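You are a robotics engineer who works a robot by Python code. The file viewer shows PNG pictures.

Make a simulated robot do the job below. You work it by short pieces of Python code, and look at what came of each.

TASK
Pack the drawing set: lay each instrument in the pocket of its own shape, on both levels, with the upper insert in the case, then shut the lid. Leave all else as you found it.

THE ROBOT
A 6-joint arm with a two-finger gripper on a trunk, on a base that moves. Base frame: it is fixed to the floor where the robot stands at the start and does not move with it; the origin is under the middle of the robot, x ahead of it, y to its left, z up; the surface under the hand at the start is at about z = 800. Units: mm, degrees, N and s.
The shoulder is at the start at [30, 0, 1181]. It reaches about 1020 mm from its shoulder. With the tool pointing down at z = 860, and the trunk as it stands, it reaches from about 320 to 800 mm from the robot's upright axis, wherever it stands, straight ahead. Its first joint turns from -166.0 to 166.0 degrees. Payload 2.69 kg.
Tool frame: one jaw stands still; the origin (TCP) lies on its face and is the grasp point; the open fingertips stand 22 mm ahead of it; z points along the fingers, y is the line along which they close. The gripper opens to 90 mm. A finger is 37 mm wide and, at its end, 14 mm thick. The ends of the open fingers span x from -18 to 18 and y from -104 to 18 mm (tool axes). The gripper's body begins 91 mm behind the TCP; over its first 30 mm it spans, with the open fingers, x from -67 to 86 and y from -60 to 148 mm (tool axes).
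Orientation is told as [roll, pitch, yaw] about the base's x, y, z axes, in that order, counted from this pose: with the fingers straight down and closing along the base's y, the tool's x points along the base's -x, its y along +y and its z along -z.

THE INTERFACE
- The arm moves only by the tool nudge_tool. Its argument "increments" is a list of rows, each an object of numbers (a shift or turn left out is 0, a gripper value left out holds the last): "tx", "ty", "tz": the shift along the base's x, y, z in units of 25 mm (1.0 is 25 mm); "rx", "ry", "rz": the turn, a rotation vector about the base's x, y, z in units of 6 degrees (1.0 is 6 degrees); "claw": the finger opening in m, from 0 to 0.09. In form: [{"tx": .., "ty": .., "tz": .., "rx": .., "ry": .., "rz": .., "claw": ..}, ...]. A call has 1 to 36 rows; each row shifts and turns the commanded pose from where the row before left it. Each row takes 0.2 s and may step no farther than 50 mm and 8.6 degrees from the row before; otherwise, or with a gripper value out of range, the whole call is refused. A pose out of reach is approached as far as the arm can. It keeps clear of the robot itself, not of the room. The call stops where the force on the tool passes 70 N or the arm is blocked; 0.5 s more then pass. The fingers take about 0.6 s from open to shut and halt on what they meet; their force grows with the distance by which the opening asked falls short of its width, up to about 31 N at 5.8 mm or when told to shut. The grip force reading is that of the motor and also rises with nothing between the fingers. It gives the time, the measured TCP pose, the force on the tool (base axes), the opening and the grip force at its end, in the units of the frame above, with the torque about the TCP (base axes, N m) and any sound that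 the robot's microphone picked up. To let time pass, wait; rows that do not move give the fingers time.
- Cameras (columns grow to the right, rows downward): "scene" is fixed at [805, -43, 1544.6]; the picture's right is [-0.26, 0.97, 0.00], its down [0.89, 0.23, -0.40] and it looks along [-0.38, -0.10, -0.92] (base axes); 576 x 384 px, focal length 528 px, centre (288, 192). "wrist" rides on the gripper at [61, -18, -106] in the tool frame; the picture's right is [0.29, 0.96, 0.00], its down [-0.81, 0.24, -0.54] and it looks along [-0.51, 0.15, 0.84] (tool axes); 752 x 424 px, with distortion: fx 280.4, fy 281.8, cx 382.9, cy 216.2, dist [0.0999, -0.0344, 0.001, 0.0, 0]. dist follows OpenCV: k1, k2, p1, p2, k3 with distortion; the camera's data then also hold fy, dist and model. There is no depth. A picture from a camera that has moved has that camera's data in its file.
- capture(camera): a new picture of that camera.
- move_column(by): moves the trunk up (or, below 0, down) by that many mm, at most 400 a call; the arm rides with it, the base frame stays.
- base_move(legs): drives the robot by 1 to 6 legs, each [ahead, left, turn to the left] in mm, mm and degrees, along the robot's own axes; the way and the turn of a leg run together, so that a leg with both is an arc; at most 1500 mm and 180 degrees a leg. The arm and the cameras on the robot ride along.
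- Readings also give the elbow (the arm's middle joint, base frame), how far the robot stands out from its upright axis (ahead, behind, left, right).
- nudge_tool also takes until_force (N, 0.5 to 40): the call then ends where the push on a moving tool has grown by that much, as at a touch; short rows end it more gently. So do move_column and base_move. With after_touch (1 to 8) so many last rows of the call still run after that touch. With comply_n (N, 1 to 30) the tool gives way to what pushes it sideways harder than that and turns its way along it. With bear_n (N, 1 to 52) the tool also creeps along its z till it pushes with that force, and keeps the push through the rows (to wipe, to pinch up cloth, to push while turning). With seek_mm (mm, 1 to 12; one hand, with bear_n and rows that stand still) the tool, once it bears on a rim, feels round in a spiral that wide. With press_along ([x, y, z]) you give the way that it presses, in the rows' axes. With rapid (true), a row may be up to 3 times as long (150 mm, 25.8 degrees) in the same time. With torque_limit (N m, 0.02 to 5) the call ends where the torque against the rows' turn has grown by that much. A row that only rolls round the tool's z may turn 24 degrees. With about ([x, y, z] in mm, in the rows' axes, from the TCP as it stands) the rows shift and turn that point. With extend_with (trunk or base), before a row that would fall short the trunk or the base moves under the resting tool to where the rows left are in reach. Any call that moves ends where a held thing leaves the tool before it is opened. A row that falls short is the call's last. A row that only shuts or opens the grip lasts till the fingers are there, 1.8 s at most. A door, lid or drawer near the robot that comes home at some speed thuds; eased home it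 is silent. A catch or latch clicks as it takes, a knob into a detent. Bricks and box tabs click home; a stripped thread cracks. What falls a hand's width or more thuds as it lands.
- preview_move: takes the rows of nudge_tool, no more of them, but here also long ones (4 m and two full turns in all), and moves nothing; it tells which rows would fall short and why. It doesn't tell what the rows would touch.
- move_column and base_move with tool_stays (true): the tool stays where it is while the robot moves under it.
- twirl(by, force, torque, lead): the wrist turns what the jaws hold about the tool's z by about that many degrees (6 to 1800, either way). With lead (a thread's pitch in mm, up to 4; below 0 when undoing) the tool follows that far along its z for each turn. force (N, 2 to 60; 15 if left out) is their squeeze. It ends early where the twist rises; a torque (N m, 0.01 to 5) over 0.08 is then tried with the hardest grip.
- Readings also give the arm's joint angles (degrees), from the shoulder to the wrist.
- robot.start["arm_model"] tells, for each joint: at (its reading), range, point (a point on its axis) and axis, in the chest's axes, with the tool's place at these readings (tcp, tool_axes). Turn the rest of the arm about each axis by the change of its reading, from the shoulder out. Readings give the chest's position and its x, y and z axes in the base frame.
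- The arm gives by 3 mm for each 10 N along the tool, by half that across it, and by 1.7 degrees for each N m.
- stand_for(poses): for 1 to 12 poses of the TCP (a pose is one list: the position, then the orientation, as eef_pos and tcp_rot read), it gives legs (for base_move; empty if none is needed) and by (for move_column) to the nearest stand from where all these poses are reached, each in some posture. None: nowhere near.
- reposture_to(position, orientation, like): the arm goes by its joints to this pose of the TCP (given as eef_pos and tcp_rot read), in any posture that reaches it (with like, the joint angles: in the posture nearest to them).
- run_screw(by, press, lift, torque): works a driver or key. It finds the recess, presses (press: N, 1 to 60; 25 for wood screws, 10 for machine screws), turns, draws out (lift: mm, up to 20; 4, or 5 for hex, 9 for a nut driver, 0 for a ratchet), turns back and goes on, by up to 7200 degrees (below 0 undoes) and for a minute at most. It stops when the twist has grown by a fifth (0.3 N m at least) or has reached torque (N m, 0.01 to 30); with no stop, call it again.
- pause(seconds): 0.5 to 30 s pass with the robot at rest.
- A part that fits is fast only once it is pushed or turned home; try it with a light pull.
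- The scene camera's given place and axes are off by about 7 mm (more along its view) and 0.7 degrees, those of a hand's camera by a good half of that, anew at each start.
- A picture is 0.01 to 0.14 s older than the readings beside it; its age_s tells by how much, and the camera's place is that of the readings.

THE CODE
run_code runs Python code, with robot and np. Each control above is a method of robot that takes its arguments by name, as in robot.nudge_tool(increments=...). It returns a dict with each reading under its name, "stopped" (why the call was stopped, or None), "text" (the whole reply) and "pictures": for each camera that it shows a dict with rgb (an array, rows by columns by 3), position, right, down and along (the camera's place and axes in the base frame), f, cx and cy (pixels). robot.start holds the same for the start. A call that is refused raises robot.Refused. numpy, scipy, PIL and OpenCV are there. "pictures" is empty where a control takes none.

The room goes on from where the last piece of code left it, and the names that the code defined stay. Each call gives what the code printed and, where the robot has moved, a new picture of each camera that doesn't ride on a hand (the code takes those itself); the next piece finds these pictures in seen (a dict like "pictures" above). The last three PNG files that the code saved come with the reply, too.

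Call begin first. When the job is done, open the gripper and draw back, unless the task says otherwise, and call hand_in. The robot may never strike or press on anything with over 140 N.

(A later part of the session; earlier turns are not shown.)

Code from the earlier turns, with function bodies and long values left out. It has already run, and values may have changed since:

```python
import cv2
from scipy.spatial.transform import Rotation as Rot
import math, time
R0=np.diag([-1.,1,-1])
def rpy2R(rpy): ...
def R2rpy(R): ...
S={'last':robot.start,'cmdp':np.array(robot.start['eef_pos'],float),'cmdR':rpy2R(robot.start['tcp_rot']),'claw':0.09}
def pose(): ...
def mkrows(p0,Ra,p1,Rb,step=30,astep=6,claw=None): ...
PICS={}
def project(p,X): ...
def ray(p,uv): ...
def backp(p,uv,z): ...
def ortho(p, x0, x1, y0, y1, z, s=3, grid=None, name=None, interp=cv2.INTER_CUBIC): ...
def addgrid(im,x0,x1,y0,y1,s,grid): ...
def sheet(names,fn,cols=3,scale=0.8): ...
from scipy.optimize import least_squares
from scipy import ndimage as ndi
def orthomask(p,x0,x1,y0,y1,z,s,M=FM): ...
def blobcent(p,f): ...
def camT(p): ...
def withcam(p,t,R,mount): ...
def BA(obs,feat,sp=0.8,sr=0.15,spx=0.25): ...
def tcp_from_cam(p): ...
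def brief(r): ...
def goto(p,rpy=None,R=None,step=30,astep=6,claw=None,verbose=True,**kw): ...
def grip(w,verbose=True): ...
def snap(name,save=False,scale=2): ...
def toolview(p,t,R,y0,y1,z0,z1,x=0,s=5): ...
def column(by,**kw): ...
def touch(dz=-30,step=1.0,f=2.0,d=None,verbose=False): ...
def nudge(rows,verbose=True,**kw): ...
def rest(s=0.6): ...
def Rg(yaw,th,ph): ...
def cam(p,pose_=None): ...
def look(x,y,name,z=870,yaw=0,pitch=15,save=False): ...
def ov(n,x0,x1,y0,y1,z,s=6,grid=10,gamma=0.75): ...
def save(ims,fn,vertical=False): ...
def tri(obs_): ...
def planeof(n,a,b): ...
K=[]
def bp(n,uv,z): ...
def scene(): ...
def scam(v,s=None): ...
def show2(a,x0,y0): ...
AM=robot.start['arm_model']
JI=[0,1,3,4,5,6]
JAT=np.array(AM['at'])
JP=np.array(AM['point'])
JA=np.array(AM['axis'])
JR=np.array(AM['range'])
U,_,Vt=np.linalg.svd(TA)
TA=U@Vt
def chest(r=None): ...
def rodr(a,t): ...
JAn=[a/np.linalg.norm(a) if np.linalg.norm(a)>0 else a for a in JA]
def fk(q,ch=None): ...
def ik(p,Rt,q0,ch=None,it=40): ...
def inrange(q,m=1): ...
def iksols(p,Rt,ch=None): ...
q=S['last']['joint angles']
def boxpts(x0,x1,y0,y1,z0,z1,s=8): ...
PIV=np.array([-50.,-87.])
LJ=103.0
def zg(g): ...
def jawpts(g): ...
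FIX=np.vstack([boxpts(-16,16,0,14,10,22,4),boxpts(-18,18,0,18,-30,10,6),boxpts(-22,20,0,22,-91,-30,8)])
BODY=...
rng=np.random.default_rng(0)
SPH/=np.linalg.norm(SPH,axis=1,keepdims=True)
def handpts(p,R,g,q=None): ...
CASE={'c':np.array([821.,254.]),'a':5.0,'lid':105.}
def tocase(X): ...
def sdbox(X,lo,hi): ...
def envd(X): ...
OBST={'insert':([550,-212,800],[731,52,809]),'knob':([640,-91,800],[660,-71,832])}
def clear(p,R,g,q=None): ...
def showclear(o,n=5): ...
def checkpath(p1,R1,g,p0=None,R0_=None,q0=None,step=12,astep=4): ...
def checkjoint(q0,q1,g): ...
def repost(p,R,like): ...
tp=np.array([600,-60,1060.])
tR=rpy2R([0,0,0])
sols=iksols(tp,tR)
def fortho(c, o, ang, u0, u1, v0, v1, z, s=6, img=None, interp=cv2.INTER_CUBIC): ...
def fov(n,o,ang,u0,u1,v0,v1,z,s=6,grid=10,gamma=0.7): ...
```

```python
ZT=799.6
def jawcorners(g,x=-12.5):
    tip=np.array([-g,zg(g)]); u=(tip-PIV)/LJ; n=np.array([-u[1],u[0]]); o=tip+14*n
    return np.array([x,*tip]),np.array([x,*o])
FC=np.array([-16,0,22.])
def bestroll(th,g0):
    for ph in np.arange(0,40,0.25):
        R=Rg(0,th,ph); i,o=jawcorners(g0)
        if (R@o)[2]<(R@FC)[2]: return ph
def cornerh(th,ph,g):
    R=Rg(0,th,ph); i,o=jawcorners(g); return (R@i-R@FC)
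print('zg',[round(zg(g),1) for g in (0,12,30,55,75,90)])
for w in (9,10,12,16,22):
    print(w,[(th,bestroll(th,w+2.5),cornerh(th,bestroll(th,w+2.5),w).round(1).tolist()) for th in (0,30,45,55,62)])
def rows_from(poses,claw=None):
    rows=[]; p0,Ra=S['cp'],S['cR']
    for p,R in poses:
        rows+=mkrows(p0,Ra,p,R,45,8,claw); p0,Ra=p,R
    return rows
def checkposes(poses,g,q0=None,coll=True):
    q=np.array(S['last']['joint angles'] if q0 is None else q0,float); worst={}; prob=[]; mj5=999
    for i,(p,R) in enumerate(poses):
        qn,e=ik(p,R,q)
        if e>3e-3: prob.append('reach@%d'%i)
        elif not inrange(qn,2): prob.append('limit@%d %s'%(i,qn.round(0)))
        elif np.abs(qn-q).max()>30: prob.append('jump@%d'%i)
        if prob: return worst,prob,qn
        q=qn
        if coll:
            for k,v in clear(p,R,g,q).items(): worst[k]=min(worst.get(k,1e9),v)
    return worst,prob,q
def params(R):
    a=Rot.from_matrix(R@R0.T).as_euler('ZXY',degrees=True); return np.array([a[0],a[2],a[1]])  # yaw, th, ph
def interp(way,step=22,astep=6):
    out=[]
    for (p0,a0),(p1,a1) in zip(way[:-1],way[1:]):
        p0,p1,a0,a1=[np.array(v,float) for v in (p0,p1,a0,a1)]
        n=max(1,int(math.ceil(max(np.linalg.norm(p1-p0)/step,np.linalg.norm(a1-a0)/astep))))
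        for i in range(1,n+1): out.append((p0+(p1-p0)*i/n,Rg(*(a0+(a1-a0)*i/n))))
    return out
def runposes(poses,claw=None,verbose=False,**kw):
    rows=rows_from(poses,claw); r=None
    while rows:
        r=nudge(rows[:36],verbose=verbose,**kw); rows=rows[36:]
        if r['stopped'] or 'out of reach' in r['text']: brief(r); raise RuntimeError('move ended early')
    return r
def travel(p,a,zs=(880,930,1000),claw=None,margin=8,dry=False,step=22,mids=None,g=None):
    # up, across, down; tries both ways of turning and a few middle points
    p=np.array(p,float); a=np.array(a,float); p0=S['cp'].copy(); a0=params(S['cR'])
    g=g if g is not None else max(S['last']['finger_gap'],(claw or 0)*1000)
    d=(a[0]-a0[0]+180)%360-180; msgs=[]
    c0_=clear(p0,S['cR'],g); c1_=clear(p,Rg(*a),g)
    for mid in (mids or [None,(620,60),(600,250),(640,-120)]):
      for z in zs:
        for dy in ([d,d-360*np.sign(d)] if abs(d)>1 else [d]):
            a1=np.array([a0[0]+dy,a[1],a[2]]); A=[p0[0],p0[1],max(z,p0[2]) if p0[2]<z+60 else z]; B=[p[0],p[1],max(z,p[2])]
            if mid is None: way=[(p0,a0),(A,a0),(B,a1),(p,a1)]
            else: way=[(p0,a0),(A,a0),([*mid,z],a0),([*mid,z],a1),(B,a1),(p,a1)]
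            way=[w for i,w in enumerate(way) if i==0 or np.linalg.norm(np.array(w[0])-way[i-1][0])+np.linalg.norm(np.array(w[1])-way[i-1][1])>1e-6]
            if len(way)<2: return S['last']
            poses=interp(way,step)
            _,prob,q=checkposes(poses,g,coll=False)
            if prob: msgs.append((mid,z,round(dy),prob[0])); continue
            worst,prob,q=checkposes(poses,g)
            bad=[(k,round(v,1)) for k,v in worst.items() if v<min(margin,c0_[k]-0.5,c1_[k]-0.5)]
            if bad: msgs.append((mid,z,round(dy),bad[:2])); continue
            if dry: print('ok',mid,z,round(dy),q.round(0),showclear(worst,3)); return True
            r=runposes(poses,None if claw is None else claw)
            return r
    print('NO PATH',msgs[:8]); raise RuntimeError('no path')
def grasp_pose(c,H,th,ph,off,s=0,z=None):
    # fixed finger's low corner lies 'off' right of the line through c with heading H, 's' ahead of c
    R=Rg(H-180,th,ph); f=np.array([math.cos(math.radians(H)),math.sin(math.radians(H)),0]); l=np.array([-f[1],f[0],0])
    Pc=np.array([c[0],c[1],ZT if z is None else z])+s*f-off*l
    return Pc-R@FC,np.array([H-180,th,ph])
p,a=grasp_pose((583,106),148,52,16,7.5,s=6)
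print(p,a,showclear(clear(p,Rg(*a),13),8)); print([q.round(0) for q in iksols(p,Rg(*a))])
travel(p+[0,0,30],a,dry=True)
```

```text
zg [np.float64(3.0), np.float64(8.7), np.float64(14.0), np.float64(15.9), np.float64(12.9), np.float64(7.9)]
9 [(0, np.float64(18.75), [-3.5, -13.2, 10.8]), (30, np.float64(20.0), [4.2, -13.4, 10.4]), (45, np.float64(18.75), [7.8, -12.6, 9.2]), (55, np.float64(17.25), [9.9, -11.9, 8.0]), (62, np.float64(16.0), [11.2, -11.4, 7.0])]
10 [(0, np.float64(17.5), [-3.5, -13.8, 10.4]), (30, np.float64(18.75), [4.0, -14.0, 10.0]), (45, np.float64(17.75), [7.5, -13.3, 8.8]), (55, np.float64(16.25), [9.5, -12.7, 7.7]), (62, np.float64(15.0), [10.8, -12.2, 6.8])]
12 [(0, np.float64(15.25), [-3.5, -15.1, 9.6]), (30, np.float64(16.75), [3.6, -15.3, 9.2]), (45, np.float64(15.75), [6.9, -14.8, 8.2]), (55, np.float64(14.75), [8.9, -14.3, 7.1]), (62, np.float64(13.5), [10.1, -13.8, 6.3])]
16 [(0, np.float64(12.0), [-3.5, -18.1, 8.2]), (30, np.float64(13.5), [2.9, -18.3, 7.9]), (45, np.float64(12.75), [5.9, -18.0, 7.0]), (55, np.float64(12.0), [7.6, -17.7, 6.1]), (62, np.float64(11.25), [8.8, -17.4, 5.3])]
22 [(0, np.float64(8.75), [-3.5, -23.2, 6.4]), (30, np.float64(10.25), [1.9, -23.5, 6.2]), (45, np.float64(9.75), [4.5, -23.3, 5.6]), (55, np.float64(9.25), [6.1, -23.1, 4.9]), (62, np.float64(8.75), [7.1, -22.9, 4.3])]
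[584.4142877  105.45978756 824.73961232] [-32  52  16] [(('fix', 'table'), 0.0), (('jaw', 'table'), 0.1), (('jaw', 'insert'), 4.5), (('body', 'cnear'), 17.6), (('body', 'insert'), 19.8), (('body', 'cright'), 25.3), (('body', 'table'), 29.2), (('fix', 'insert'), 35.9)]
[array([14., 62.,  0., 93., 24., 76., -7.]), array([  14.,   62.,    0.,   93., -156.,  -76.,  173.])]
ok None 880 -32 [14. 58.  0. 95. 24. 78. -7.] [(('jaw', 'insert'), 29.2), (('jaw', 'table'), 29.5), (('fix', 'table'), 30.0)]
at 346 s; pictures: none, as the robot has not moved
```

```python
def sync(n=3,k=1.0):
    # jiggle-free estimate of the offset between commanded and true pose, from the two independent readings
    p=snap('_s'); t,R=p['tcp']
    e=t-S['cp']; er=Rot.from_matrix(R@S['cR'].T).as_rotvec()
    S['cp']=S['cp']+k*e; S['cR']=Rot.from_rotvec(k*er).as_matrix()@S['cR']
    return e.round(2),np.degrees(er).round(2)
def shot(name):
    p=snap(name); p['best']=p['cmd']; return p
def outline(im,rects,u0,v0,s,col=(0,255,0)):
    im=im.copy()
    for r in rects:
        if len(r)==3: cv2.circle(im,(int(((r[1]-v0)*s-.5)*16),int(((r[0]-u0)*s-.5)*16)),int(r[2]*s*16),col,1,cv2.LINE_AA,4)
        else:
            a,b,c_,d=r; P_=(np.array([[c_-v0,a-u0],[d-v0,a-u0],[d-v0,b-u0],[c_-v0,b-u0]])*s-.5)*16
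            cv2.polylines(im,[P_.astype(np.int32)],True,col,1,cv2.LINE_AA,4)
    return im
def itemview(n,c,H,z,rects,u=(-40,40),v=(-25,25),s=8,grid=10):
    return outline(fov(n,c,H,u[0],u[1],v[0],v[1],z,s,grid),rects,u[0],v[0],s)
p,a=grasp_pose((583,106),148,52,16,7.5,s=6)
travel(p+[0,0,30],a,claw=0.03); print(sync(k=0.7)); shot('h')
save([itemview('h',(583,106),148,804.6,[(-23,23,-5,5)]),cv2.resize(PICS['h']['rgb'],None,fx=1.5,fy=1.5)],'v')
```

```text
(array([ 0.78, -1.65,  0.15]), array([ 0.16,  0.28, -0.23]))
at 351 s; pictures: scene, v.png
```

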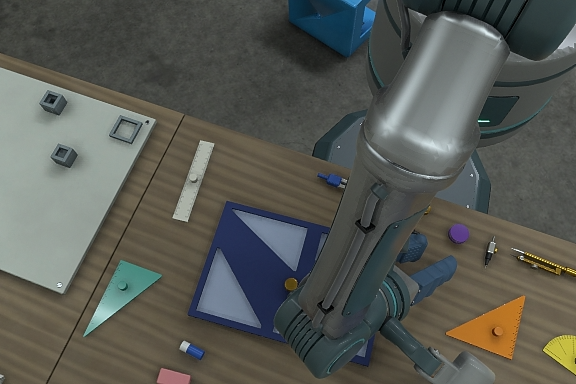

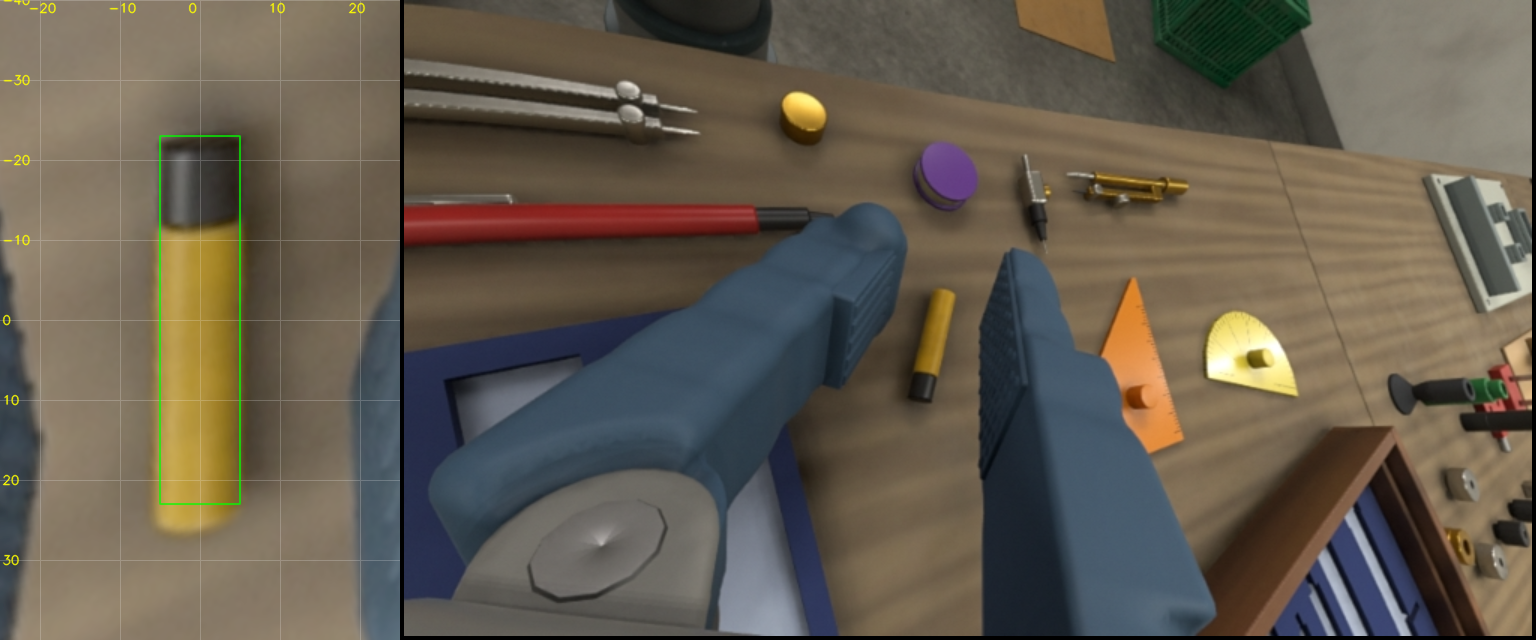

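```python
def fl(H): 
    f=np.array([math.cos(math.radians(H)),math.sin(math.radians(H)),0]); return f,np.array([-f[1],f[0],0])
def shift(c,H,du,dv): 
    f,l=fl(H); return np.array(c[:2],float)+(du*f+dv*l)[:2]
c=shift((583,106),148,1.5,-0.3); H=147.5
p,a=grasp_pose(c,H,52,16,7.4,s=6)
goto(p+[0,0,14],R=Rg(*a),claw=0.014,verbose=False); grip(14,False)
r=touch(-22,step=0.7,f=2.0); r=rest(); print(p.round(1)); brief(r); print(r['torque']); shot('h1')
r=grip(0); r=rest(); brief(r); shot('h2')
def crop(n,box=(230,90,560,330),k=2.5): return cv2.resize(PICS[n]['rgb'][box[1]:box[3],box[0]:box[2]],None,fx=k,fy=k,interpolation=cv2.INTER_CUBIC)
save([crop('h1'),crop('h2')],'v')
```

```text
[583.2 106.4 824.7]
t 357.6 pos [583.4, 108.4, 826.7] rot [24.9, 49.1, -12.7] F [0.6, 0.1, 0.5] gap 13.8 gf 0.0 stop None
   > mean force: [0.21, -0.05, 1.03]
[-0.01, -0.03, 0.02]
t 358.7 pos [582.7, 109.0, 826.8] rot [25.0, 49.1, -12.8] F [-0.6, -0.8, 0.8] gap 0.0 gf 24.6 stop None
   > mean force: [-0.06, -0.03, 0.98]
   err [-0.5  2.6  0.1] [-0.02 -0.14  0.25]
t 359.3 pos [582.7, 109.0, 826.8] rot [24.9, 49.1, -12.8] F [-0.6, 0.3, 0.4] gap 0.0 gf 24.7 stop None
   > mean force: [-0.12, 0.06, 1.08]
at 359 s; pictures: scene, v.png
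```

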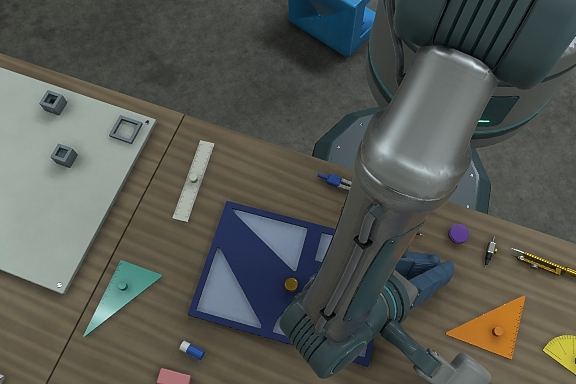

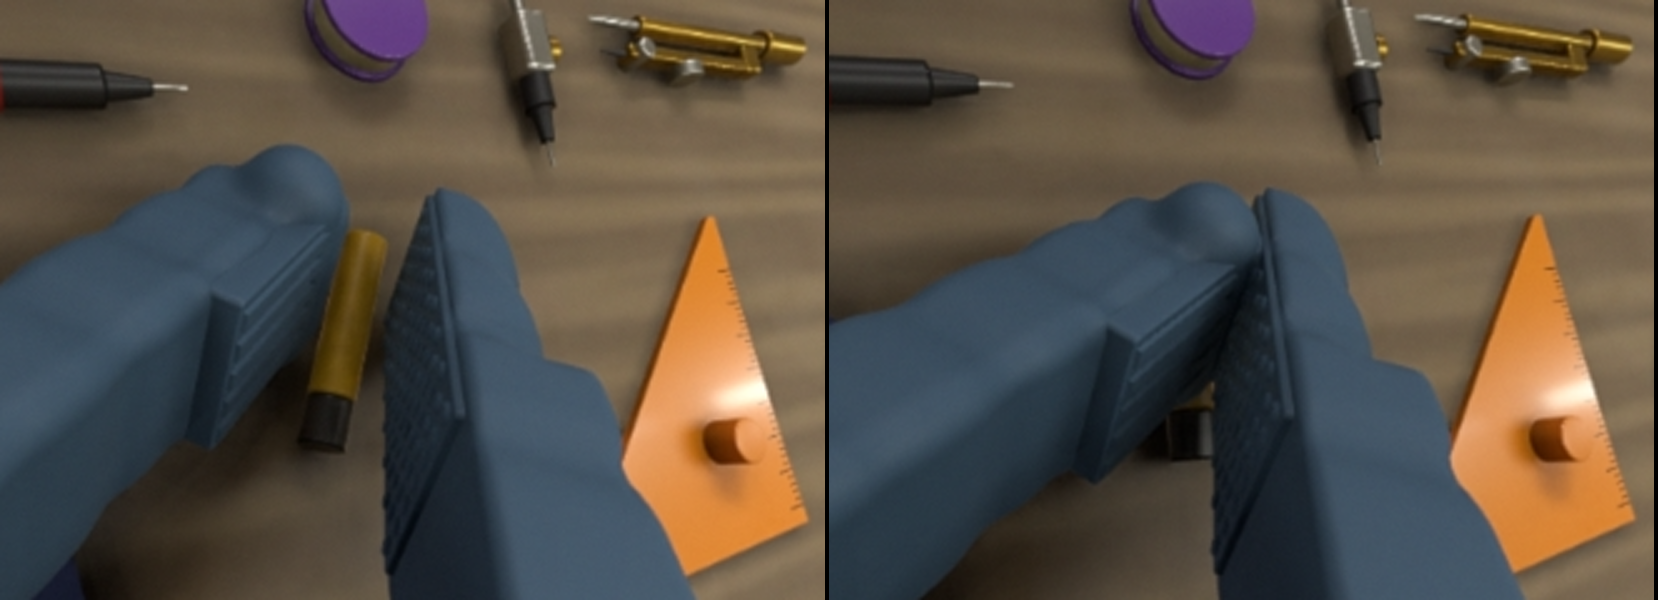

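```python
print(S['cp'].round(2))
for n in ['h','h1','h2']:
    p_=PICS[n]; print(n,'cmd',p_['cmd'][0].round(1),'read',p_['tcp_read'][0].round(1),'cam',p_['tcp_cam'][0].round(1),params(p_['tcp'][1]).round(2))
save([ov(n,490,660,60,260,803,s=3.5) for n in ['h','h1']],'v')
```

```text
[583.24 106.41 826.7 ]
h cmd [585.  104.3 854.8] read [585.5 103.3 854.9] cam [584.9 104.3 854.9] [-32.32  52.33  15.99]
h1 cmd [583.2 106.4 826.7] read [583.4 108.4 826.7] cam [582.1 106.4 826.2] [-32.12  51.82  16.02]
h2 cmd [583.2 106.4 826.7] read [582.7 109.  826.8] cam [583.2 107.7 826.4] [-32.17  51.87  15.97]
at 359 s; pictures: v.png
```

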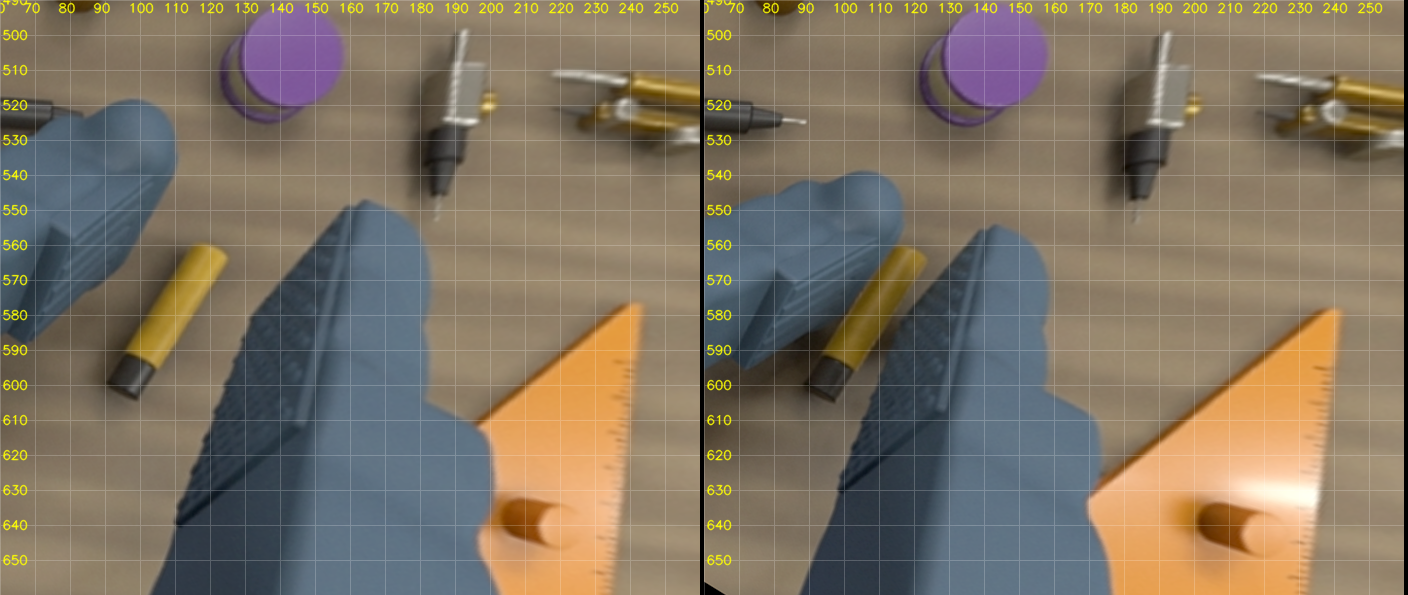

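```python
def wrench(n=6):
    F=[];T=[]
    for _ in range(n):
        r=rest(0.5); F.append(r['mean force']); T.append(r['torque'])
    return np.mean(F,0),np.mean(T,0)
def contact(F,T):
    # horizontal place of the contact relative to the TCP, for a height -25
    dz=-25.; x=(dz*F[0]-T[1]*1000)/F[2]; y=(T[0]*1000+dz*F[1])/F[2]; return np.array([x,y,dz])
r=nudge([{'tz':-0.04}]*3,verbose=False); F,T=wrench(); X=contact(F,T)
print(S['last']['eef_pos'],F.round(2),T.round(3),X.round(1),'tool',(S['cR'].T@X).round(1),'fixed corner at',(S['cR']@FC).round(1))
shot('h3'); save([crop('h2'),crop('h3')],'v')
```

```text
[582.7, 108.9, 826.3] [-0.3   0.26  7.28] [ 0.012 -0.037  0.007] [  6.1   0.7 -25. ] tool [-22.7  -3.2  11.7] fixed corner at [ -2.4  10.1 -25.1]
at 363 s; pictures: scene, v.png
```

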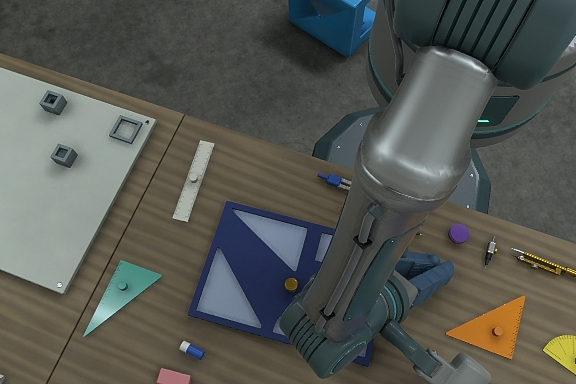

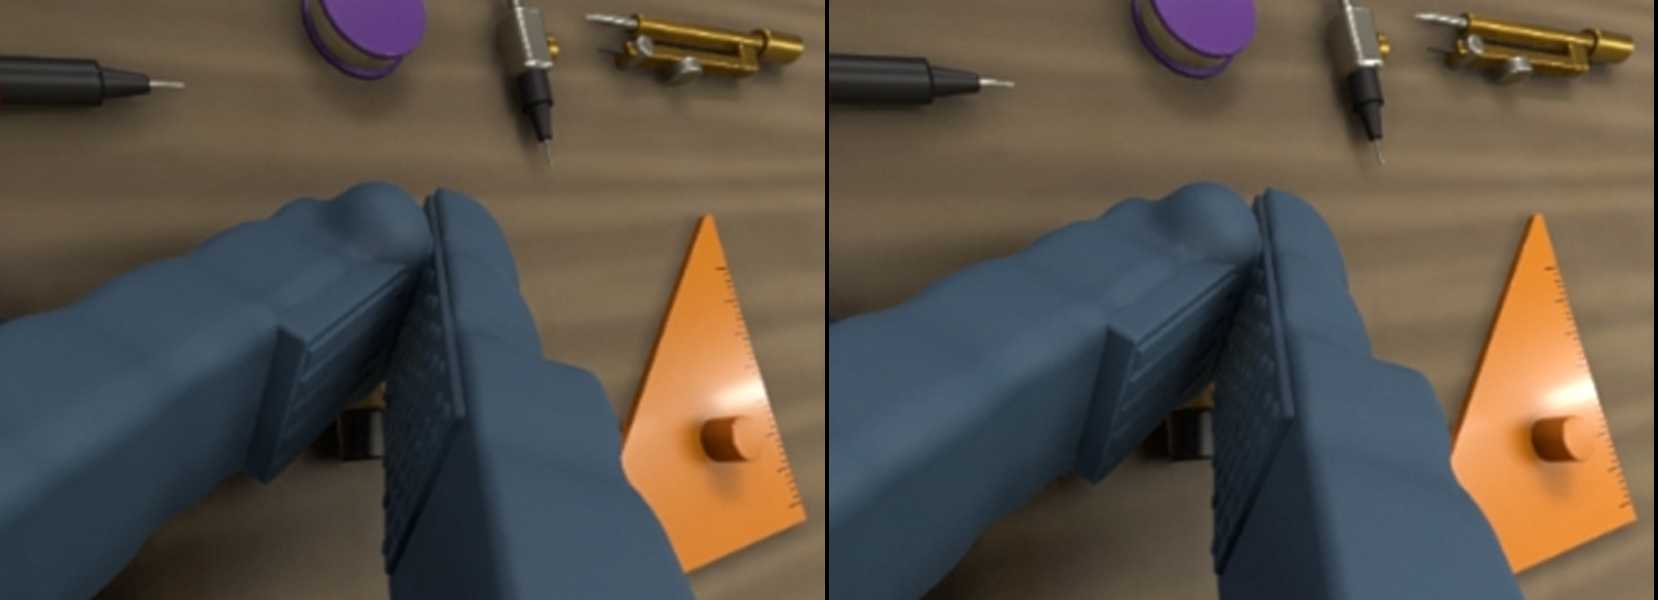

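```python
goto(S['cp']+[0,0,3],verbose=False); grip(20,False); goto(S['cp']+[0,0,30],verbose=False)
shot('h4'); save([itemview('h4',(583,106),148,804.6,[(-23,23,-5,5)])],'v')
PR=[]
def probe(xy,yaw,th,ph,g):
    R=Rg(yaw,th,ph); low=min((np.vstack([FIX,jawpts(g)])@R.T)[:,2])
    p=np.array([xy[0],xy[1],ZT-low+8])
    travel(p,[yaw,th,ph],claw=g/1000,zs=(850,880,930),margin=4); grip(g,False)
    F0,T0=wrench(3)
    r=touch(-16,step=0.7,f=2.0); r=rest(); z1=r['eef_pos'][2]; z2=snap('_')['tcp_cam'][0][2]
    nudge([{'tz':-0.04}]*5,verbose=False); F,T=wrench(8); F-=F0
    t,Rr=pose(); h=(z1+z2)/2-ZT
    x=(-h*F[0]-T[1]*1000)/F[2]; y=(T[0]*1000-h*F[1])/F[2]
    X=Rr.T@np.array([x,y,-h]); PR.append((g,th,ph,X,h))
    print('g',g,S['last']['finger_gap'],'th',th,'ph',ph,'h',round(h,1),'pred',round(-low,1),'F',F.round(1),'contact',X.round(1),'model',np.round(jawcorners(g),1).tolist())
    goto(S['cp']+[0,0,14],verbose=False)
for th,ph,g in [(0,3,14),(20,5,14),(45,5,14),(45,28,14),(20,30,14)]:
    probe((570,385),45,th,ph,g)
```

```text
g 14 14.1 th 0 ph 3 h 22.2 pred 22.0 F [-1.4 -2.9 12.2] contact [ 8.3 -0.1 22.3] model [[-12.5, -14.0, 9.5], [-12.5, -27.1, 14.4]]
g 14 14.1 th 20 ph 5 h 26.2 pred 26.0 F [-6.2 -2.  16.5] contact [-15.8   0.1  22.3] model [[-12.5, -14.0, 9.5], [-12.5, -27.1, 14.4]]
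g 14 14.1 th 45 ph 5 h 25.9 pred 26.8 F [-3.2 -0.2 14.3] contact [-15.4  -0.   21.4] model [[-12.5, -14.0, 9.5], [-12.5, -27.1, 14.4]]
g 14 12.4 th 45 ph 28 h 30.7 pred 29.5 F [-0.1 -2.5 10.6] contact [-15.8 -30.8  10.5] model [[-12.5, -14.0, 9.5], [-12.5, -27.1, 14.4]]
g 14 11.9 th 20 ph 30 h 29.6 pred 29.0 F [-0.5 -2.   9.8] contact [-14.8 -30.8  12.3] model [[-12.5, -14.0, 9.5], [-12.5, -27.1, 14.4]]
at 437 s; pictures: scene, v.png
```

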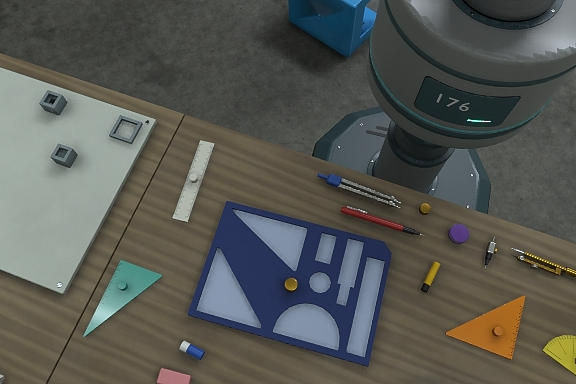

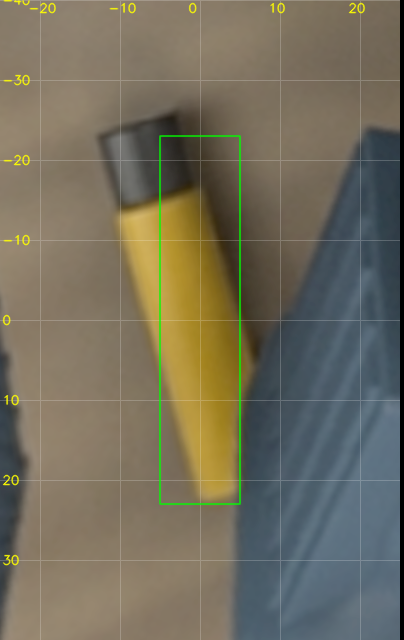

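```python
def probe2(th,ph,g):
    yaw=84.7; R=Rg(yaw,th,ph); tipw=R@np.array([-15.5,-g,zg(g)-3]); 
    y=385; xe=452+0.092*y
    p=np.array([xe+11-tipw[0],y-tipw[1],ZT-tipw[2]+14])
    travel(p,[yaw,th,ph],claw=g/1000,zs=(860,880,930),margin=3); grip(g,False)
    F0,T0=wrench(3)
    r=touch(-22,step=0.7,f=2.0); r=rest(); z1=r['eef_pos'][2]; z2=snap('_')['tcp_cam'][0][2]; g1=r['finger_gap']
    nudge([{'tz':-0.04}]*4,verbose=False); F,T=wrench(8); F-=F0
    t,Rr=pose(); h=(z1+z2)/2-ZT
    x=(-h*F[0]-T[1]*1000)/F[2]; y=(T[0]*1000-h*F[1])/F[2]
    X=Rr.T@np.array([x,y,-h]); PR.append((g,th,ph,X,h))
    print('g',g1,S['last']['finger_gap'],'th',th,'ph',ph,'h',round(h,1),'F',F.round(1),'contact',X.round(1),'model',np.round(jawcorners(g),1).tolist())
    goto(S['cp']+[0,0,20],verbose=False)
save(ov('m0',465,520,250,440,ZT,s=5),'v')
for th,ph,g in [(10,-20,32),(10,-5,32),(30,-25,22)]:
    probe2(th,ph,g)
```

```text
g 31.9 31.9 th 10 ph -20 h 5.3 F [-1.8 -1.4  8.3] contact [-13.  -36.4  17.6] model [[-12.5, -32.0, 14.4], [-12.5, -45.8, 16.9]]
g 31.9 31.9 th 10 ph -5 h 15.9 F [-0.3 -0.4  7.5] contact [-13.2 -39.9  18. ] model [[-12.5, -32.0, 14.4], [-12.5, -45.8, 16.9]]
g 22.3 23.0 th 30 ph -25 h 6.5 F [-1.7 -3.4 12.5] contact [-15.  -26.7  14.6] model [[-12.5, -22.0, 12.1], [-12.5, -35.5, 15.9]]
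at 481 s; pictures: scene, v.png
```

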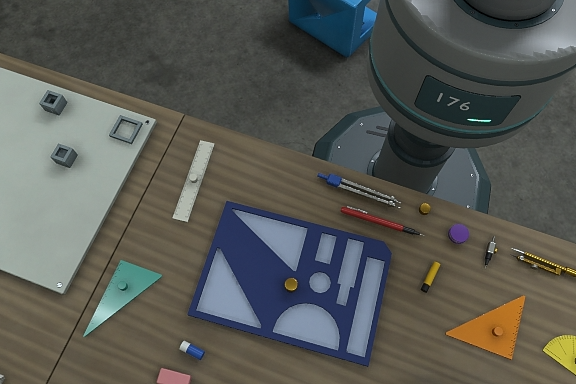

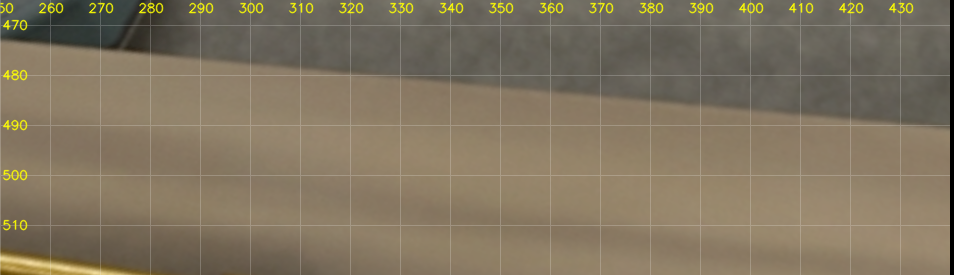

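```python
# jaw model with the bulb
PIV=np.array([-50.,-87.]); LC=94.9; RB=10.5
def bulb(g):
    y=-g-RB; return np.array([y,PIV[1]+math.sqrt(LC**2-(y-PIV[0])**2)])
_t=np.linspace(0,2*np.pi,20,endpoint=False)
def jawpts(g):
    c=bulb(g); u=(c-PIV)/LC; n=np.array([-u[1],u[0]])
    A=np.array([[x,c[0]+RB*math.cos(t),c[1]+RB*math.sin(t)] for x in np.linspace(-15.5,15.5,7) for t in _t])
    B=np.vstack([boxpts(-17,17,-9,11,6,40,6),boxpts(-18,18,-9,15,40,100,8)])
    return np.vstack([A,np.column_stack([B[:,0],c+B[:,1:2]*n-B[:,2:3]*u])])
FC=np.array([-15.6,0,22.])
# lower pockets as unions of rectangles (u0,u1,v0,v1) in the case frame
LOW={'blue':[(-77.5,-43.8,-111,-96.3)],'yellow':[(-78.5,-31,-83.8,-71.8)],
 'nib':[(-81.5,-74.5,-50.5,-46.8),(-74.5,-65.5,-52.7,-44.8),(-65.5,-37,-54.6,-42.8),(-53,-42.3,-57.8,-54),(-37,-27,-51.5,-46)],
 'bar':[(-78.5,-56.5,-32.8,-16.8),(-56.5,11,-28.8,-20.8),(11,22.5,-29.8,-19.8),(22.5,40.8,-27.5,-22.2)],
 'pencil':[(-55.5,-49,0.3,4.1),(-49,-39.7,-1.8,6.2),(-39.7,73.6,-3.8,8.2),(33,67,-6.8,-3)],
 'pen':[(-72.3,-54.7,21.3,27.1),(-54.7,72.7,18.2,30.2)],
 'div':[(-75.8,-65.8,42.4,54.4),(-65.8,44.7,39.3,57.3),(44.7,60.7,44.3,52.3)],
 'comp':[(-77.8,-67.7,83.2,99.5),(-67.7,-64,82.4,100.5),(-64,-56,81,101.8),(-56,63.2,82.4,100.5),(63.2,79.2,87.4,95.4),(11,15,67.5,115.5)],
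 'drop':[(-30.3,-20.3,-110.2,-96.3),(-32,-30,-100,-96.3),(-20.3,-12,-112,-96.2),(-12,43,-111.7,-94.8),(0.5,11.7,-115.5,-111),(43,47.5,-102.7,-94.8),(47.5,69,-104.5,-93)],
 'bow':[(-19.6,-9.6,-70,-53.7),(-9.6,-6,-71,-52.7),(-6,2,-72.3,-51.4),(2,64,-71,-52.8),(64,80.2,-65.9,-57.9),(35.6,39.8,-78.8,-45)],
 'cap':[(65.6,-24.8,8.8)]}
def inside(shapes,Q):
    m=np.zeros(len(Q),bool)
    for r in shapes:
        if isinstance(r,np.ndarray): m|=np.array([cv2.pointPolygonTest(r.astype(np.float32),(float(a),float(b)),False)>0 for a,b in Q])
        elif len(r)==3: m|=np.hypot(Q[:,0]-r[0],Q[:,1]-r[1])<r[2]
        else: m|=(Q[:,0]>r[0]-1e-6)&(Q[:,0]<r[1]+1e-6)&(Q[:,1]>r[2]-1e-6)&(Q[:,1]<r[3]+1e-6)
    return m
def edgesamples(D,step=2.0):
    out=[]
    for k,shapes in D.items():
        for j,r in enumerate(shapes):
            if not isinstance(r,np.ndarray) and len(r)==3: continue
            poly=r if isinstance(r,np.ndarray) else np.array([[r[0],r[2]],[r[1],r[2]],[r[1],r[3]],[r[0],r[3]]])
            for e in range(len(poly)):
                a,b=poly[e],poly[(e+1)%len(poly)]; Ln=np.linalg.norm(b-a)
                if Ln<7: continue
                t=(b-a)/Ln; n=np.array([t[1],-t[0]]); Q=a+np.linspace(3,Ln-3,max(2,int(Ln/step)))[:,None]*t
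                if inside([r],((a+b)/2+n*.5)[None])[0]: n=-n
                ok=~inside(shapes,Q+n*.5)&~inside(shapes,Q+n*.5+t*3)&~inside(shapes,Q+n*.5-t*3)
                for q in Q[ok]: out.append((k,j,e,q,n))
    return out
def frame3(o,ang,Q,z):
    a=math.radians(ang); Q=np.asarray(Q,float)
    return np.stack([o[0]+Q[...,0]*math.cos(a)-Q[...,1]*math.sin(a),o[1]+Q[...,0]*math.sin(a)+Q[...,1]*math.cos(a),np.broadcast_to(z,Q.shape[:-1])],-1)
def findedges(c,ES,o,ang,ztop,depth,rng_=2.5,skip=()):
    Q=np.array([e[3] for e in ES]); N=np.array([e[4] for e in ES]); a=math.radians(ang)
    cp=c['position'][:2]-o; cl=np.array([cp[0]*math.cos(a)+cp[1]*math.sin(a),-cp[0]*math.sin(a)+cp[1]*math.cos(a)])
    vis=((cl-Q)*N).sum(1)<0; z=np.where(vis,ztop-depth,ztop)
    ww=np.where(vis,-((cl-Q)*N).sum(1)*depth/(c['position'][2]-ztop),0)
    ts=np.arange(-rng_-1.5,rng_+5.01,0.1); X=frame3(o,ang,Q[:,None]+ts[None,:,None]*N[:,None],z[:,None])
    uv=np.nan_to_num(project(c,X),nan=-100).astype(np.float32); img=c['rgb'].astype(np.float32)
    pr=cv2.remap(img,uv[...,0],uv[...,1],cv2.INTER_CUBIC); g=(pr[...,0]+pr[...,1])/2
    g=ndi.gaussian_filter1d((g.clip(0)/255)**2.2,2,axis=1); d=-np.gradient(g,axis=1); d[:,np.abs(ts)>rng_]=0
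    i=d.argmax(1); res=[]
    for k in range(len(ES)):
        if ES[k][0] in skip or abs(ts[i[k]])>rng_-0.15 or uv[k].min()<3 or uv[k,:,0].max()>748 or uv[k,:,1].max()>420: continue
        ins=pr[k,i[k]-14:i[k]-9].mean(0); j=min(i[k]+int(ww[k]*10)+14,len(ts)-4); out=pr[k,j:j+4].mean(0)
        if not(out[2]>1.55*out[0] and out[2]>1.4*out[1] and out[2]<125 and 1.02<ins[2]/max(ins[0],1)<1.42 and ins[0]>1.7*out[0]): continue
        w=d[k,i[k]-6:i[k]+7].clip(0)**2; t=(w*ts[i[k]-6:i[k]+7]).sum()/w.sum()
        res.append((k,t,z[k],project(c,frame3(o,ang,Q[k]+t*N[k],z[k]))))
    return res
def register(c,ES,o,ang,ztop,depth,freez=True,skip=(),rngs=(3.5,2,1.5),verbose=True):
    v=np.array([o[0],o[1],ang,ztop,0,0],float)
    for rg in rngs:
        res=findedges(c,ES,v[:2],v[2],v[3],depth,rg,skip)
        if len(res)<25: print('few edges',len(res)); return None
        K_=[r[0] for r in res]; Q=np.array([ES[k][3] for k in K_]); N=np.array([ES[k][4] for k in K_]); dz=np.array([r[2] for r in res])-v[3]
        D=ray(c,np.array([r[3] for r in res])); O=c['position']
        def f(w):
            X=O+D*((w[3]+dz-O[2])/D[:,2])[:,None]; a=math.radians(w[2]); d=X[:,:2]-w[:2]
            L=np.stack([d[:,0]*math.cos(a)+d[:,1]*math.sin(a),-d[:,0]*math.sin(a)+d[:,1]*math.cos(a)],1)
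            return np.concatenate([((L-Q)*N).sum(1)-w[4],[(w[3]-ztop)*(0.3 if freez else 30),w[4]*3,w[5]]])
        s=least_squares(f,v,loss='cauchy',f_scale=0.3); v=s.x; r=s.fun[:-3]
    if verbose: print('reg',v[:5].round(2),'n',len(r),'nu',int((np.abs(N[:,0])>.7).sum()),'mad',np.median(np.abs(r)).round(2))
    return v,K_,r
ESL=edgesamples(LOW); acc={}
for n in K:
    out=register(cam(PICS[n]),ESL,CASE['c'],5.0,812,3.8)
    if out:
        for k,r in zip(out[1],out[2]): acc.setdefault(ESL[k][:3],[]).append(r)
print({k:round(float(np.median(v)),2) for k,v in acc.items() if len(v)>5 and abs(np.median(v))>0.15})
```

```text
reg [ 8.2122e+02  2.5451e+02  4.9600e+00  8.1175e+02 -9.0000e-02] n 781 nu 54 mad 0.07
reg [ 8.2085e+02  2.5397e+02  4.9400e+00  8.1185e+02 -8.0000e-02] n 790 nu 69 mad 0.08
reg [ 8.2054e+02  2.5441e+02  4.9900e+00  8.1220e+02 -6.0000e-02] n 716 nu 75 mad 0.08
reg [ 8.2135e+02  2.5404e+02  4.9700e+00  8.1217e+02 -9.0000e-02] n 780 nu 79 mad 0.08
reg [ 8.2042e+02  2.5383e+02  5.0100e+00  8.1251e+02 -1.2000e-01] n 815 nu 78 mad 0.07
reg [ 8.2173e+02  2.5422e+02  4.8900e+00  8.1300e+02 -1.6000e-01] n 764 nu 74 mad 0.12
reg [ 8.2064e+02  2.5426e+02  4.9800e+00  8.1203e+02 -1.1000e-01] n 758 nu 73 mad 0.08
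reg [ 8.2036e+02  2.5394e+02  4.9300e+00  8.1159e+02 -8.0000e-02] n 598 nu 44 mad 0.06
reg [ 8.2075e+02  2.5318e+02  4.9200e+00  8.1166e+02 -3.0000e-02] n 381 nu 31 mad 0.06
{('yellow', 0, 1): 0.31, ('pencil', 2, 1): 0.93, ('pen', 0, 0): -0.18, ('pen', 1, 1): 0.83, ('div', 0, 2): -0.24, ('div', 0, 3): 0.2, ('div', 2, 1): 0.42, ('comp', 0, 0): -0.19, ('comp', 0, 3): 0.23, ('drop', 0, 0): 0.41, ('drop', 0, 3): 0.35, ('drop', 2, 0): 0.67, ('drop', 2, 2): -0.22, ('drop', 4, 0): 0.17, ('comp', 5, 3): 0.33, ('drop', 6, 1): 0.19, ('bow', 0, 0): -0.17, ('comp', 5, 1): 0.32, ('drop', 3, 1): 0.15, ('drop', 6, 0): 0.25}
at 481 s; pictures: none, as the robot has not moved
```

```python
np.set_printoptions(suppress=True,precision=2)
for (k,j,e),v in acc.items():
    if len(v)>5:
        r=list(LOW[k][j]); idx={0:2,1:1,2:3,3:0}[e]; r[idx]+=float(np.median(v))*(1 if idx in(1,3) else -1); LOW[k][j]=tuple(r)
ESL=edgesamples(LOW); CASE['c']=np.array([820.9,254.05]); CASE['a']=4.96
def gpose(c,yaw,ph,off,th=0,s=0,z=ZT):
    R=Rg(yaw,th,ph); f,l=fl(yaw); tip=np.array([0,0,22.]) if th==0 else np.array([-15.6*np.sign(th),0,22])
    return np.array([c[0],c[1],z])+off*l+s*f-R@tip,np.array([yaw,th,ph])
def bulbh(ph,g,th=0):
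    R=Rg(0,th,ph); return (jawpts(g)@R.T)[:,2].min()-min((R@FC)[2],(R@(FC*[-1,1,1]))[2])
for ph in (10,12,14,16,20): print(ph,[round(bulbh(ph,g),1) for g in (12,14,16,18,20,22)])
# item outlines, origin at the grasp place, u toward the pocket's far end
ITEM={'div':[(-11,11,-8,8),(11,27,-3,3),(-98,-11,-7.5,-2.5),(-98,-11,2.5,7.5),(-109,-98,-4.5,-3.5),(-109,-98,3.5,4.5)]}
c=np.array([474.7,-61.2]); H=-96.8
p,a=gpose(c,H,13,8+2.3+0.8); print(p,[q.round(0) for q in iksols(p,Rg(*a))],showclear(clear(p,Rg(*a),20)))
travel(p+[0,0,25],a,claw=0.04); print(sync(k=0.6)); shot('h')
save([itemview('h',c,H,805,ITEM['div'],u=(-120,35),v=(-22,22),s=6),itemview('h',c,H,809.6,ITEM['div'],u=(-40,35),v=(-22,22),s=8),PICS['h']['rgb']],'v')
```

```text
10 [np.float64(3.6), np.float64(2.7), np.float64(1.8), np.float64(1.0), np.float64(0.2), np.float64(-0.6)]
12 [np.float64(2.7), np.float64(1.7), np.float64(0.7), np.float64(-0.2), np.float64(-1.0), np.float64(-1.8)]
14 [np.float64(1.7), np.float64(0.7), np.float64(-0.3), np.float64(-1.3), np.float64(-2.2), np.float64(-3.1)]
16 [np.float64(0.8), np.float64(-0.3), np.float64(-1.4), np.float64(-2.4), np.float64(-3.4), np.float64(-4.3)]
20 [np.float64(-1.1), np.float64(-2.3), np.float64(-3.5), np.float64(-4.7), np.float64(-5.8), np.float64(-6.8)]
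[480.81 -61.93 821.04] [array([ 33.,  38.,   0., 144., 155.,  14., -92.]), array([ 33.,  38.,   0., 144., -25., -14.,  88.])] [(('jaw', 'table'), -1.6), (('fix', 'table'), 0.0), (('fix', 'insert'), 47.8), (('body', 'table'), 80.1), (('jaw', 'insert'), 85.2)]
NO PATH [(None, 880, 178, 'limit@8 [-49.  31.   0. 145. -98.  29.  31.]'), (None, 880, -182, 'limit@34 [ 33.  27.   0. 145. 119.   7. -55.]'), (None, 930, 178, 'limit@10 [-49.  21.   0. 146. -81.  29.  12.]'), (None, 930, -182, 'limit@37 [ 33.  21.   0. 145.  71.   6.  -7.]'), (None, 1000, 178, 'limit@15 [-46.   7.   0. 147. -63.  29. -19.]'), (None, 1000, -182, 'limit@44 [ 33.  21.   0. 145.  66.   6.  -2.]'), ((620, 60), 880, 178, 'limit@27 [   5.   32.    0.  138. -170.   15.   31.]'), ((620, 60), 880, -182, 'jump@53')]
Traceback (most recent call last):
  File "code41", line 17, in <module>
    travel(p+[0,0,25],a,claw=0.04); print(sync(k=0.6)); shot('h')
    ~~~~~~^^^^^^^^^^^^^^^^^^^^^^^^
  File "code33", line 71, in travel
    print('NO PATH',msgs[:8]); raise RuntimeError('no path')
                               ^^^^^^^^^^^^^^^^^^^^^^^^^^^^^
RuntimeError: no path
at 481 s; pictures: none, as the robot has not moved
```

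```python
print(S['last']['joint angles'],S['cp'])
travel([600,300,1080],[30,0,0],zs=(900,))
print(S['last']['joint angles'])
column(-150)
print(S['last']['joint angles'],S['last']['chest position'],S['last']['stands out'])
p,a=gpose(c,H,12,8+2.1+0.8); print(p,[q.round(0) for q in iksols(p,Rg(*a))],showclear(clear(p,Rg(*a),20)))
travel(p+[0,0,25],a,claw=0.04); print(sync(k=0.6)); shot('h')
save([itemview('h',c,H,805,ITEM['div'],u=(-120,35),v=(-22,22),s=6),itemview('h',c,H,809.6,ITEM['div'],u=(-40,35),v=(-22,22),s=8),PICS['h']['rgb']],'v')
```

```text
[-60.6, 49.1, 0.0, 118.3, -49.4, 45.4, 27.9] [471.16 378.63 822.1 ]
[-24.0, 15.1, 0.0, 111.8, -0.1, 52.8, -6.3]
t 487.2 pos [599.2, 300.8, 931.0] rot [-0.2, -0.1, 30.4] F [0.5, 1.2, 0.9] gap 22.2 gf 0.1 stop None
[-24.2, 15.2, 0.0, 111.8, -0.3, 52.8, -6.2] [141.2, 112.3, 981.4] [519.0, 270.0, 360.0, 270.0]
[480.98 -61.95 821.12] [array([ 33.,  11.,   0., 143.,  20.,  16.,  45.]), array([  33.,   11.,    0.,  143., -160.,  -16., -135.])] [(('jaw', 'table'), -1.0), (('fix', 'table'), 0.0), (('fix', 'insert'), 47.7), (('body', 'table'), 81.6), (('jaw', 'insert'), 85.2)]
(array([-1.22, -0.84,  0.05]), array([ 0.01,  0.11, -0.18]))
at 493 s; pictures: scene, v.png
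```

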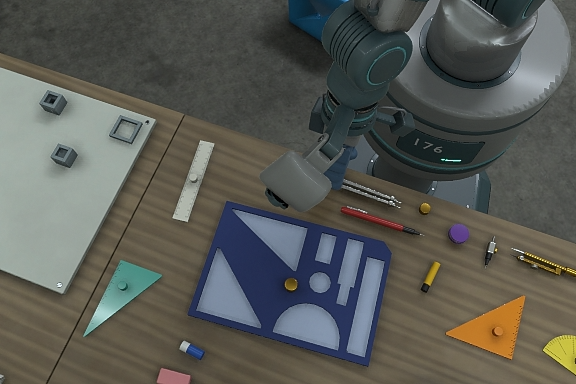

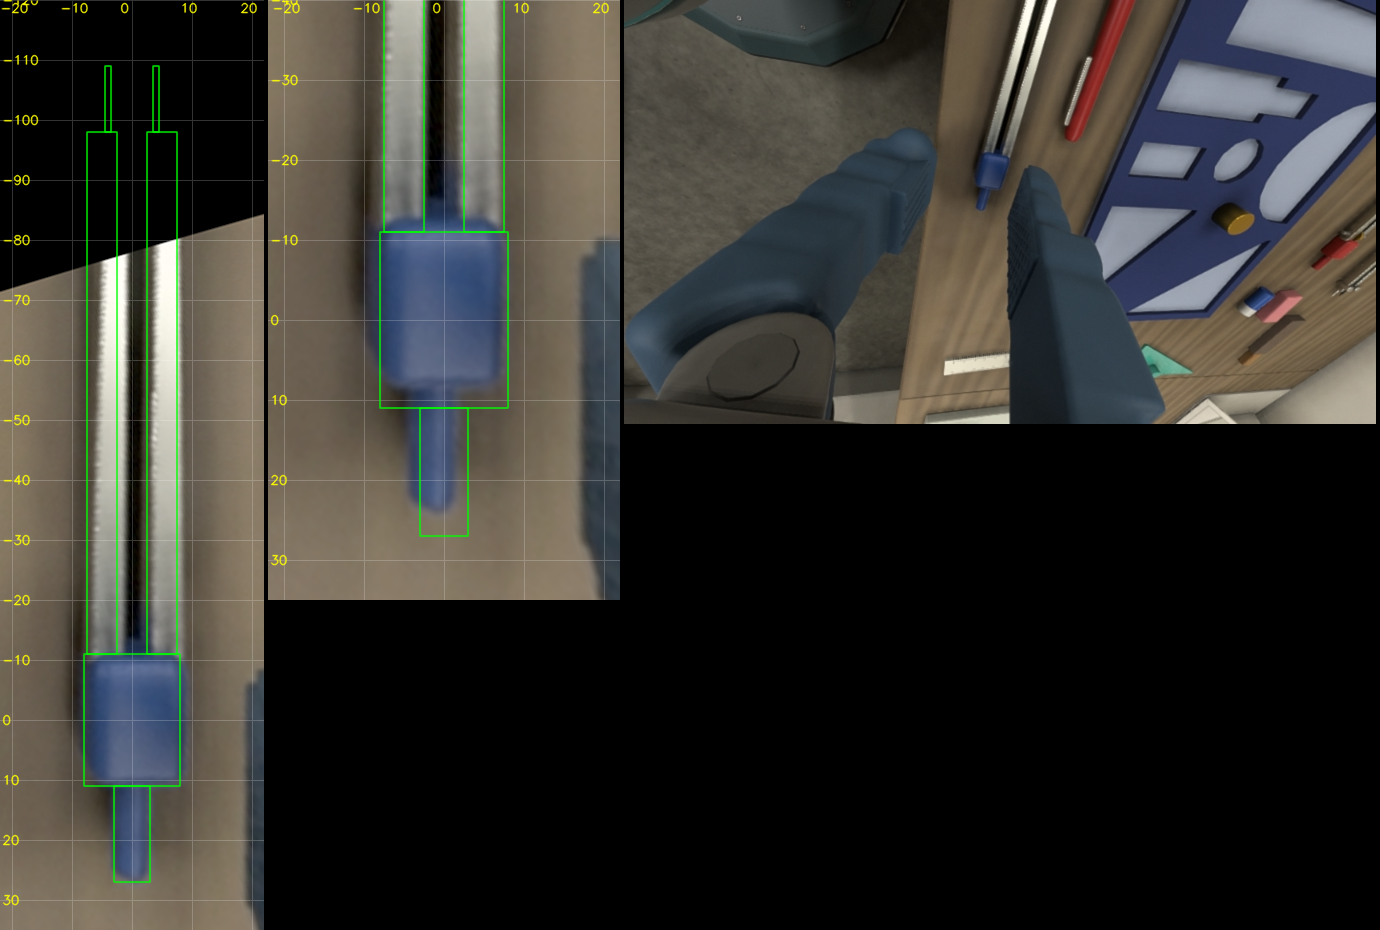

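```python
c=shift(c,H,0,0.2); H=-97.9
p,a=gpose(c,H,15,8+2.3+0.5)
goto(p+[0,0,10],R=Rg(*a),claw=0.017,verbose=False); grip(17,False)
r=touch(-16,step=0.6,f=2.0); r=rest(); print(p); brief(r); shot('h1')
nudge([{'tz':-0.04}]*2,verbose=False)
r=grip(10); r=rest(); brief(r); shot('h2')
save([crop('h1',(230,60,560,300),2.2),crop('h2',(230,60,560,300),2.2)],'v')
```

```text
[479.96 -61.93 820.85]
t 499.3 pos [480.2, -62.1, 822.3] rot [14.9, -0.2, -98.1] F [0.3, -0.2, 0.4] gap 16.7 gf 0.0 stop None
   > mean force: [-0.18, 0.0, 0.3]
t 500.9 pos [479.7, -61.9, 822.2] rot [15.4, 0.0, -98.0] F [0.1, 0.9, 5.9] gap 15.1 gf 31.4 stop None
   > mean force: [0.53, 0.06, 6.39]
   err [-0.3  0.   2.5] [-0.06 -0.4  -0.1 ]
t 501.6 pos [479.7, -61.9, 822.2] rot [15.4, 0.0, -98.0] F [1.0, 1.3, 6.2] gap 15.1 gf 30.5 stop None
   > mean force: [0.41, 0.32, 6.32]
at 502 s; pictures: scene, v.png
```

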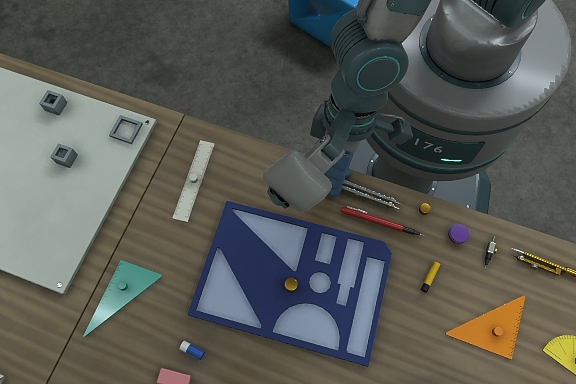

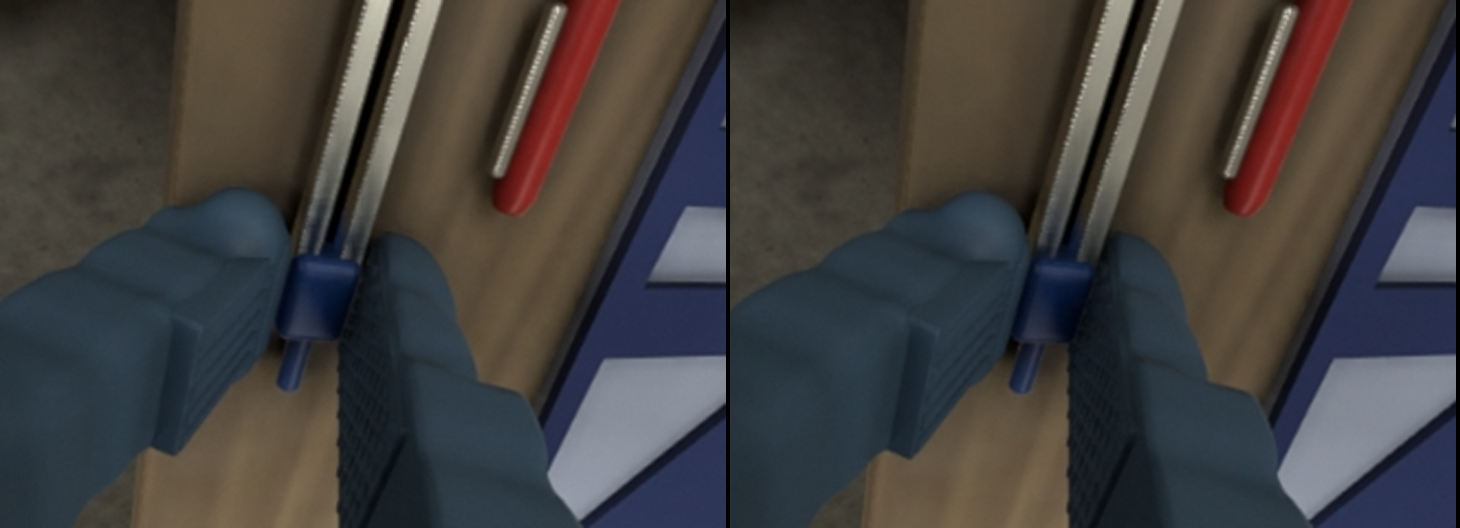

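```python
goto(S['cp']+[0,0,8],step=2,verbose=False); r=goto(S['cp']+[0,0,30],step=6); shot('h3')
save([crop('h2',(230,0,560,300),2),crop('h3',(230,0,560,300),2)],'v')
```

```text
t 503.9 pos [480.6, -62.6, 856.5] rot [15.3, 0.1, -98.1] F [0.1, 0.8, -0.1] gap 15.0 gf 30.3 stop None
   err [ 0.6 -0.7 -1.2] [ 0.06 -0.31 -0.2 ]
at 504 s; pictures: scene, v.png
```

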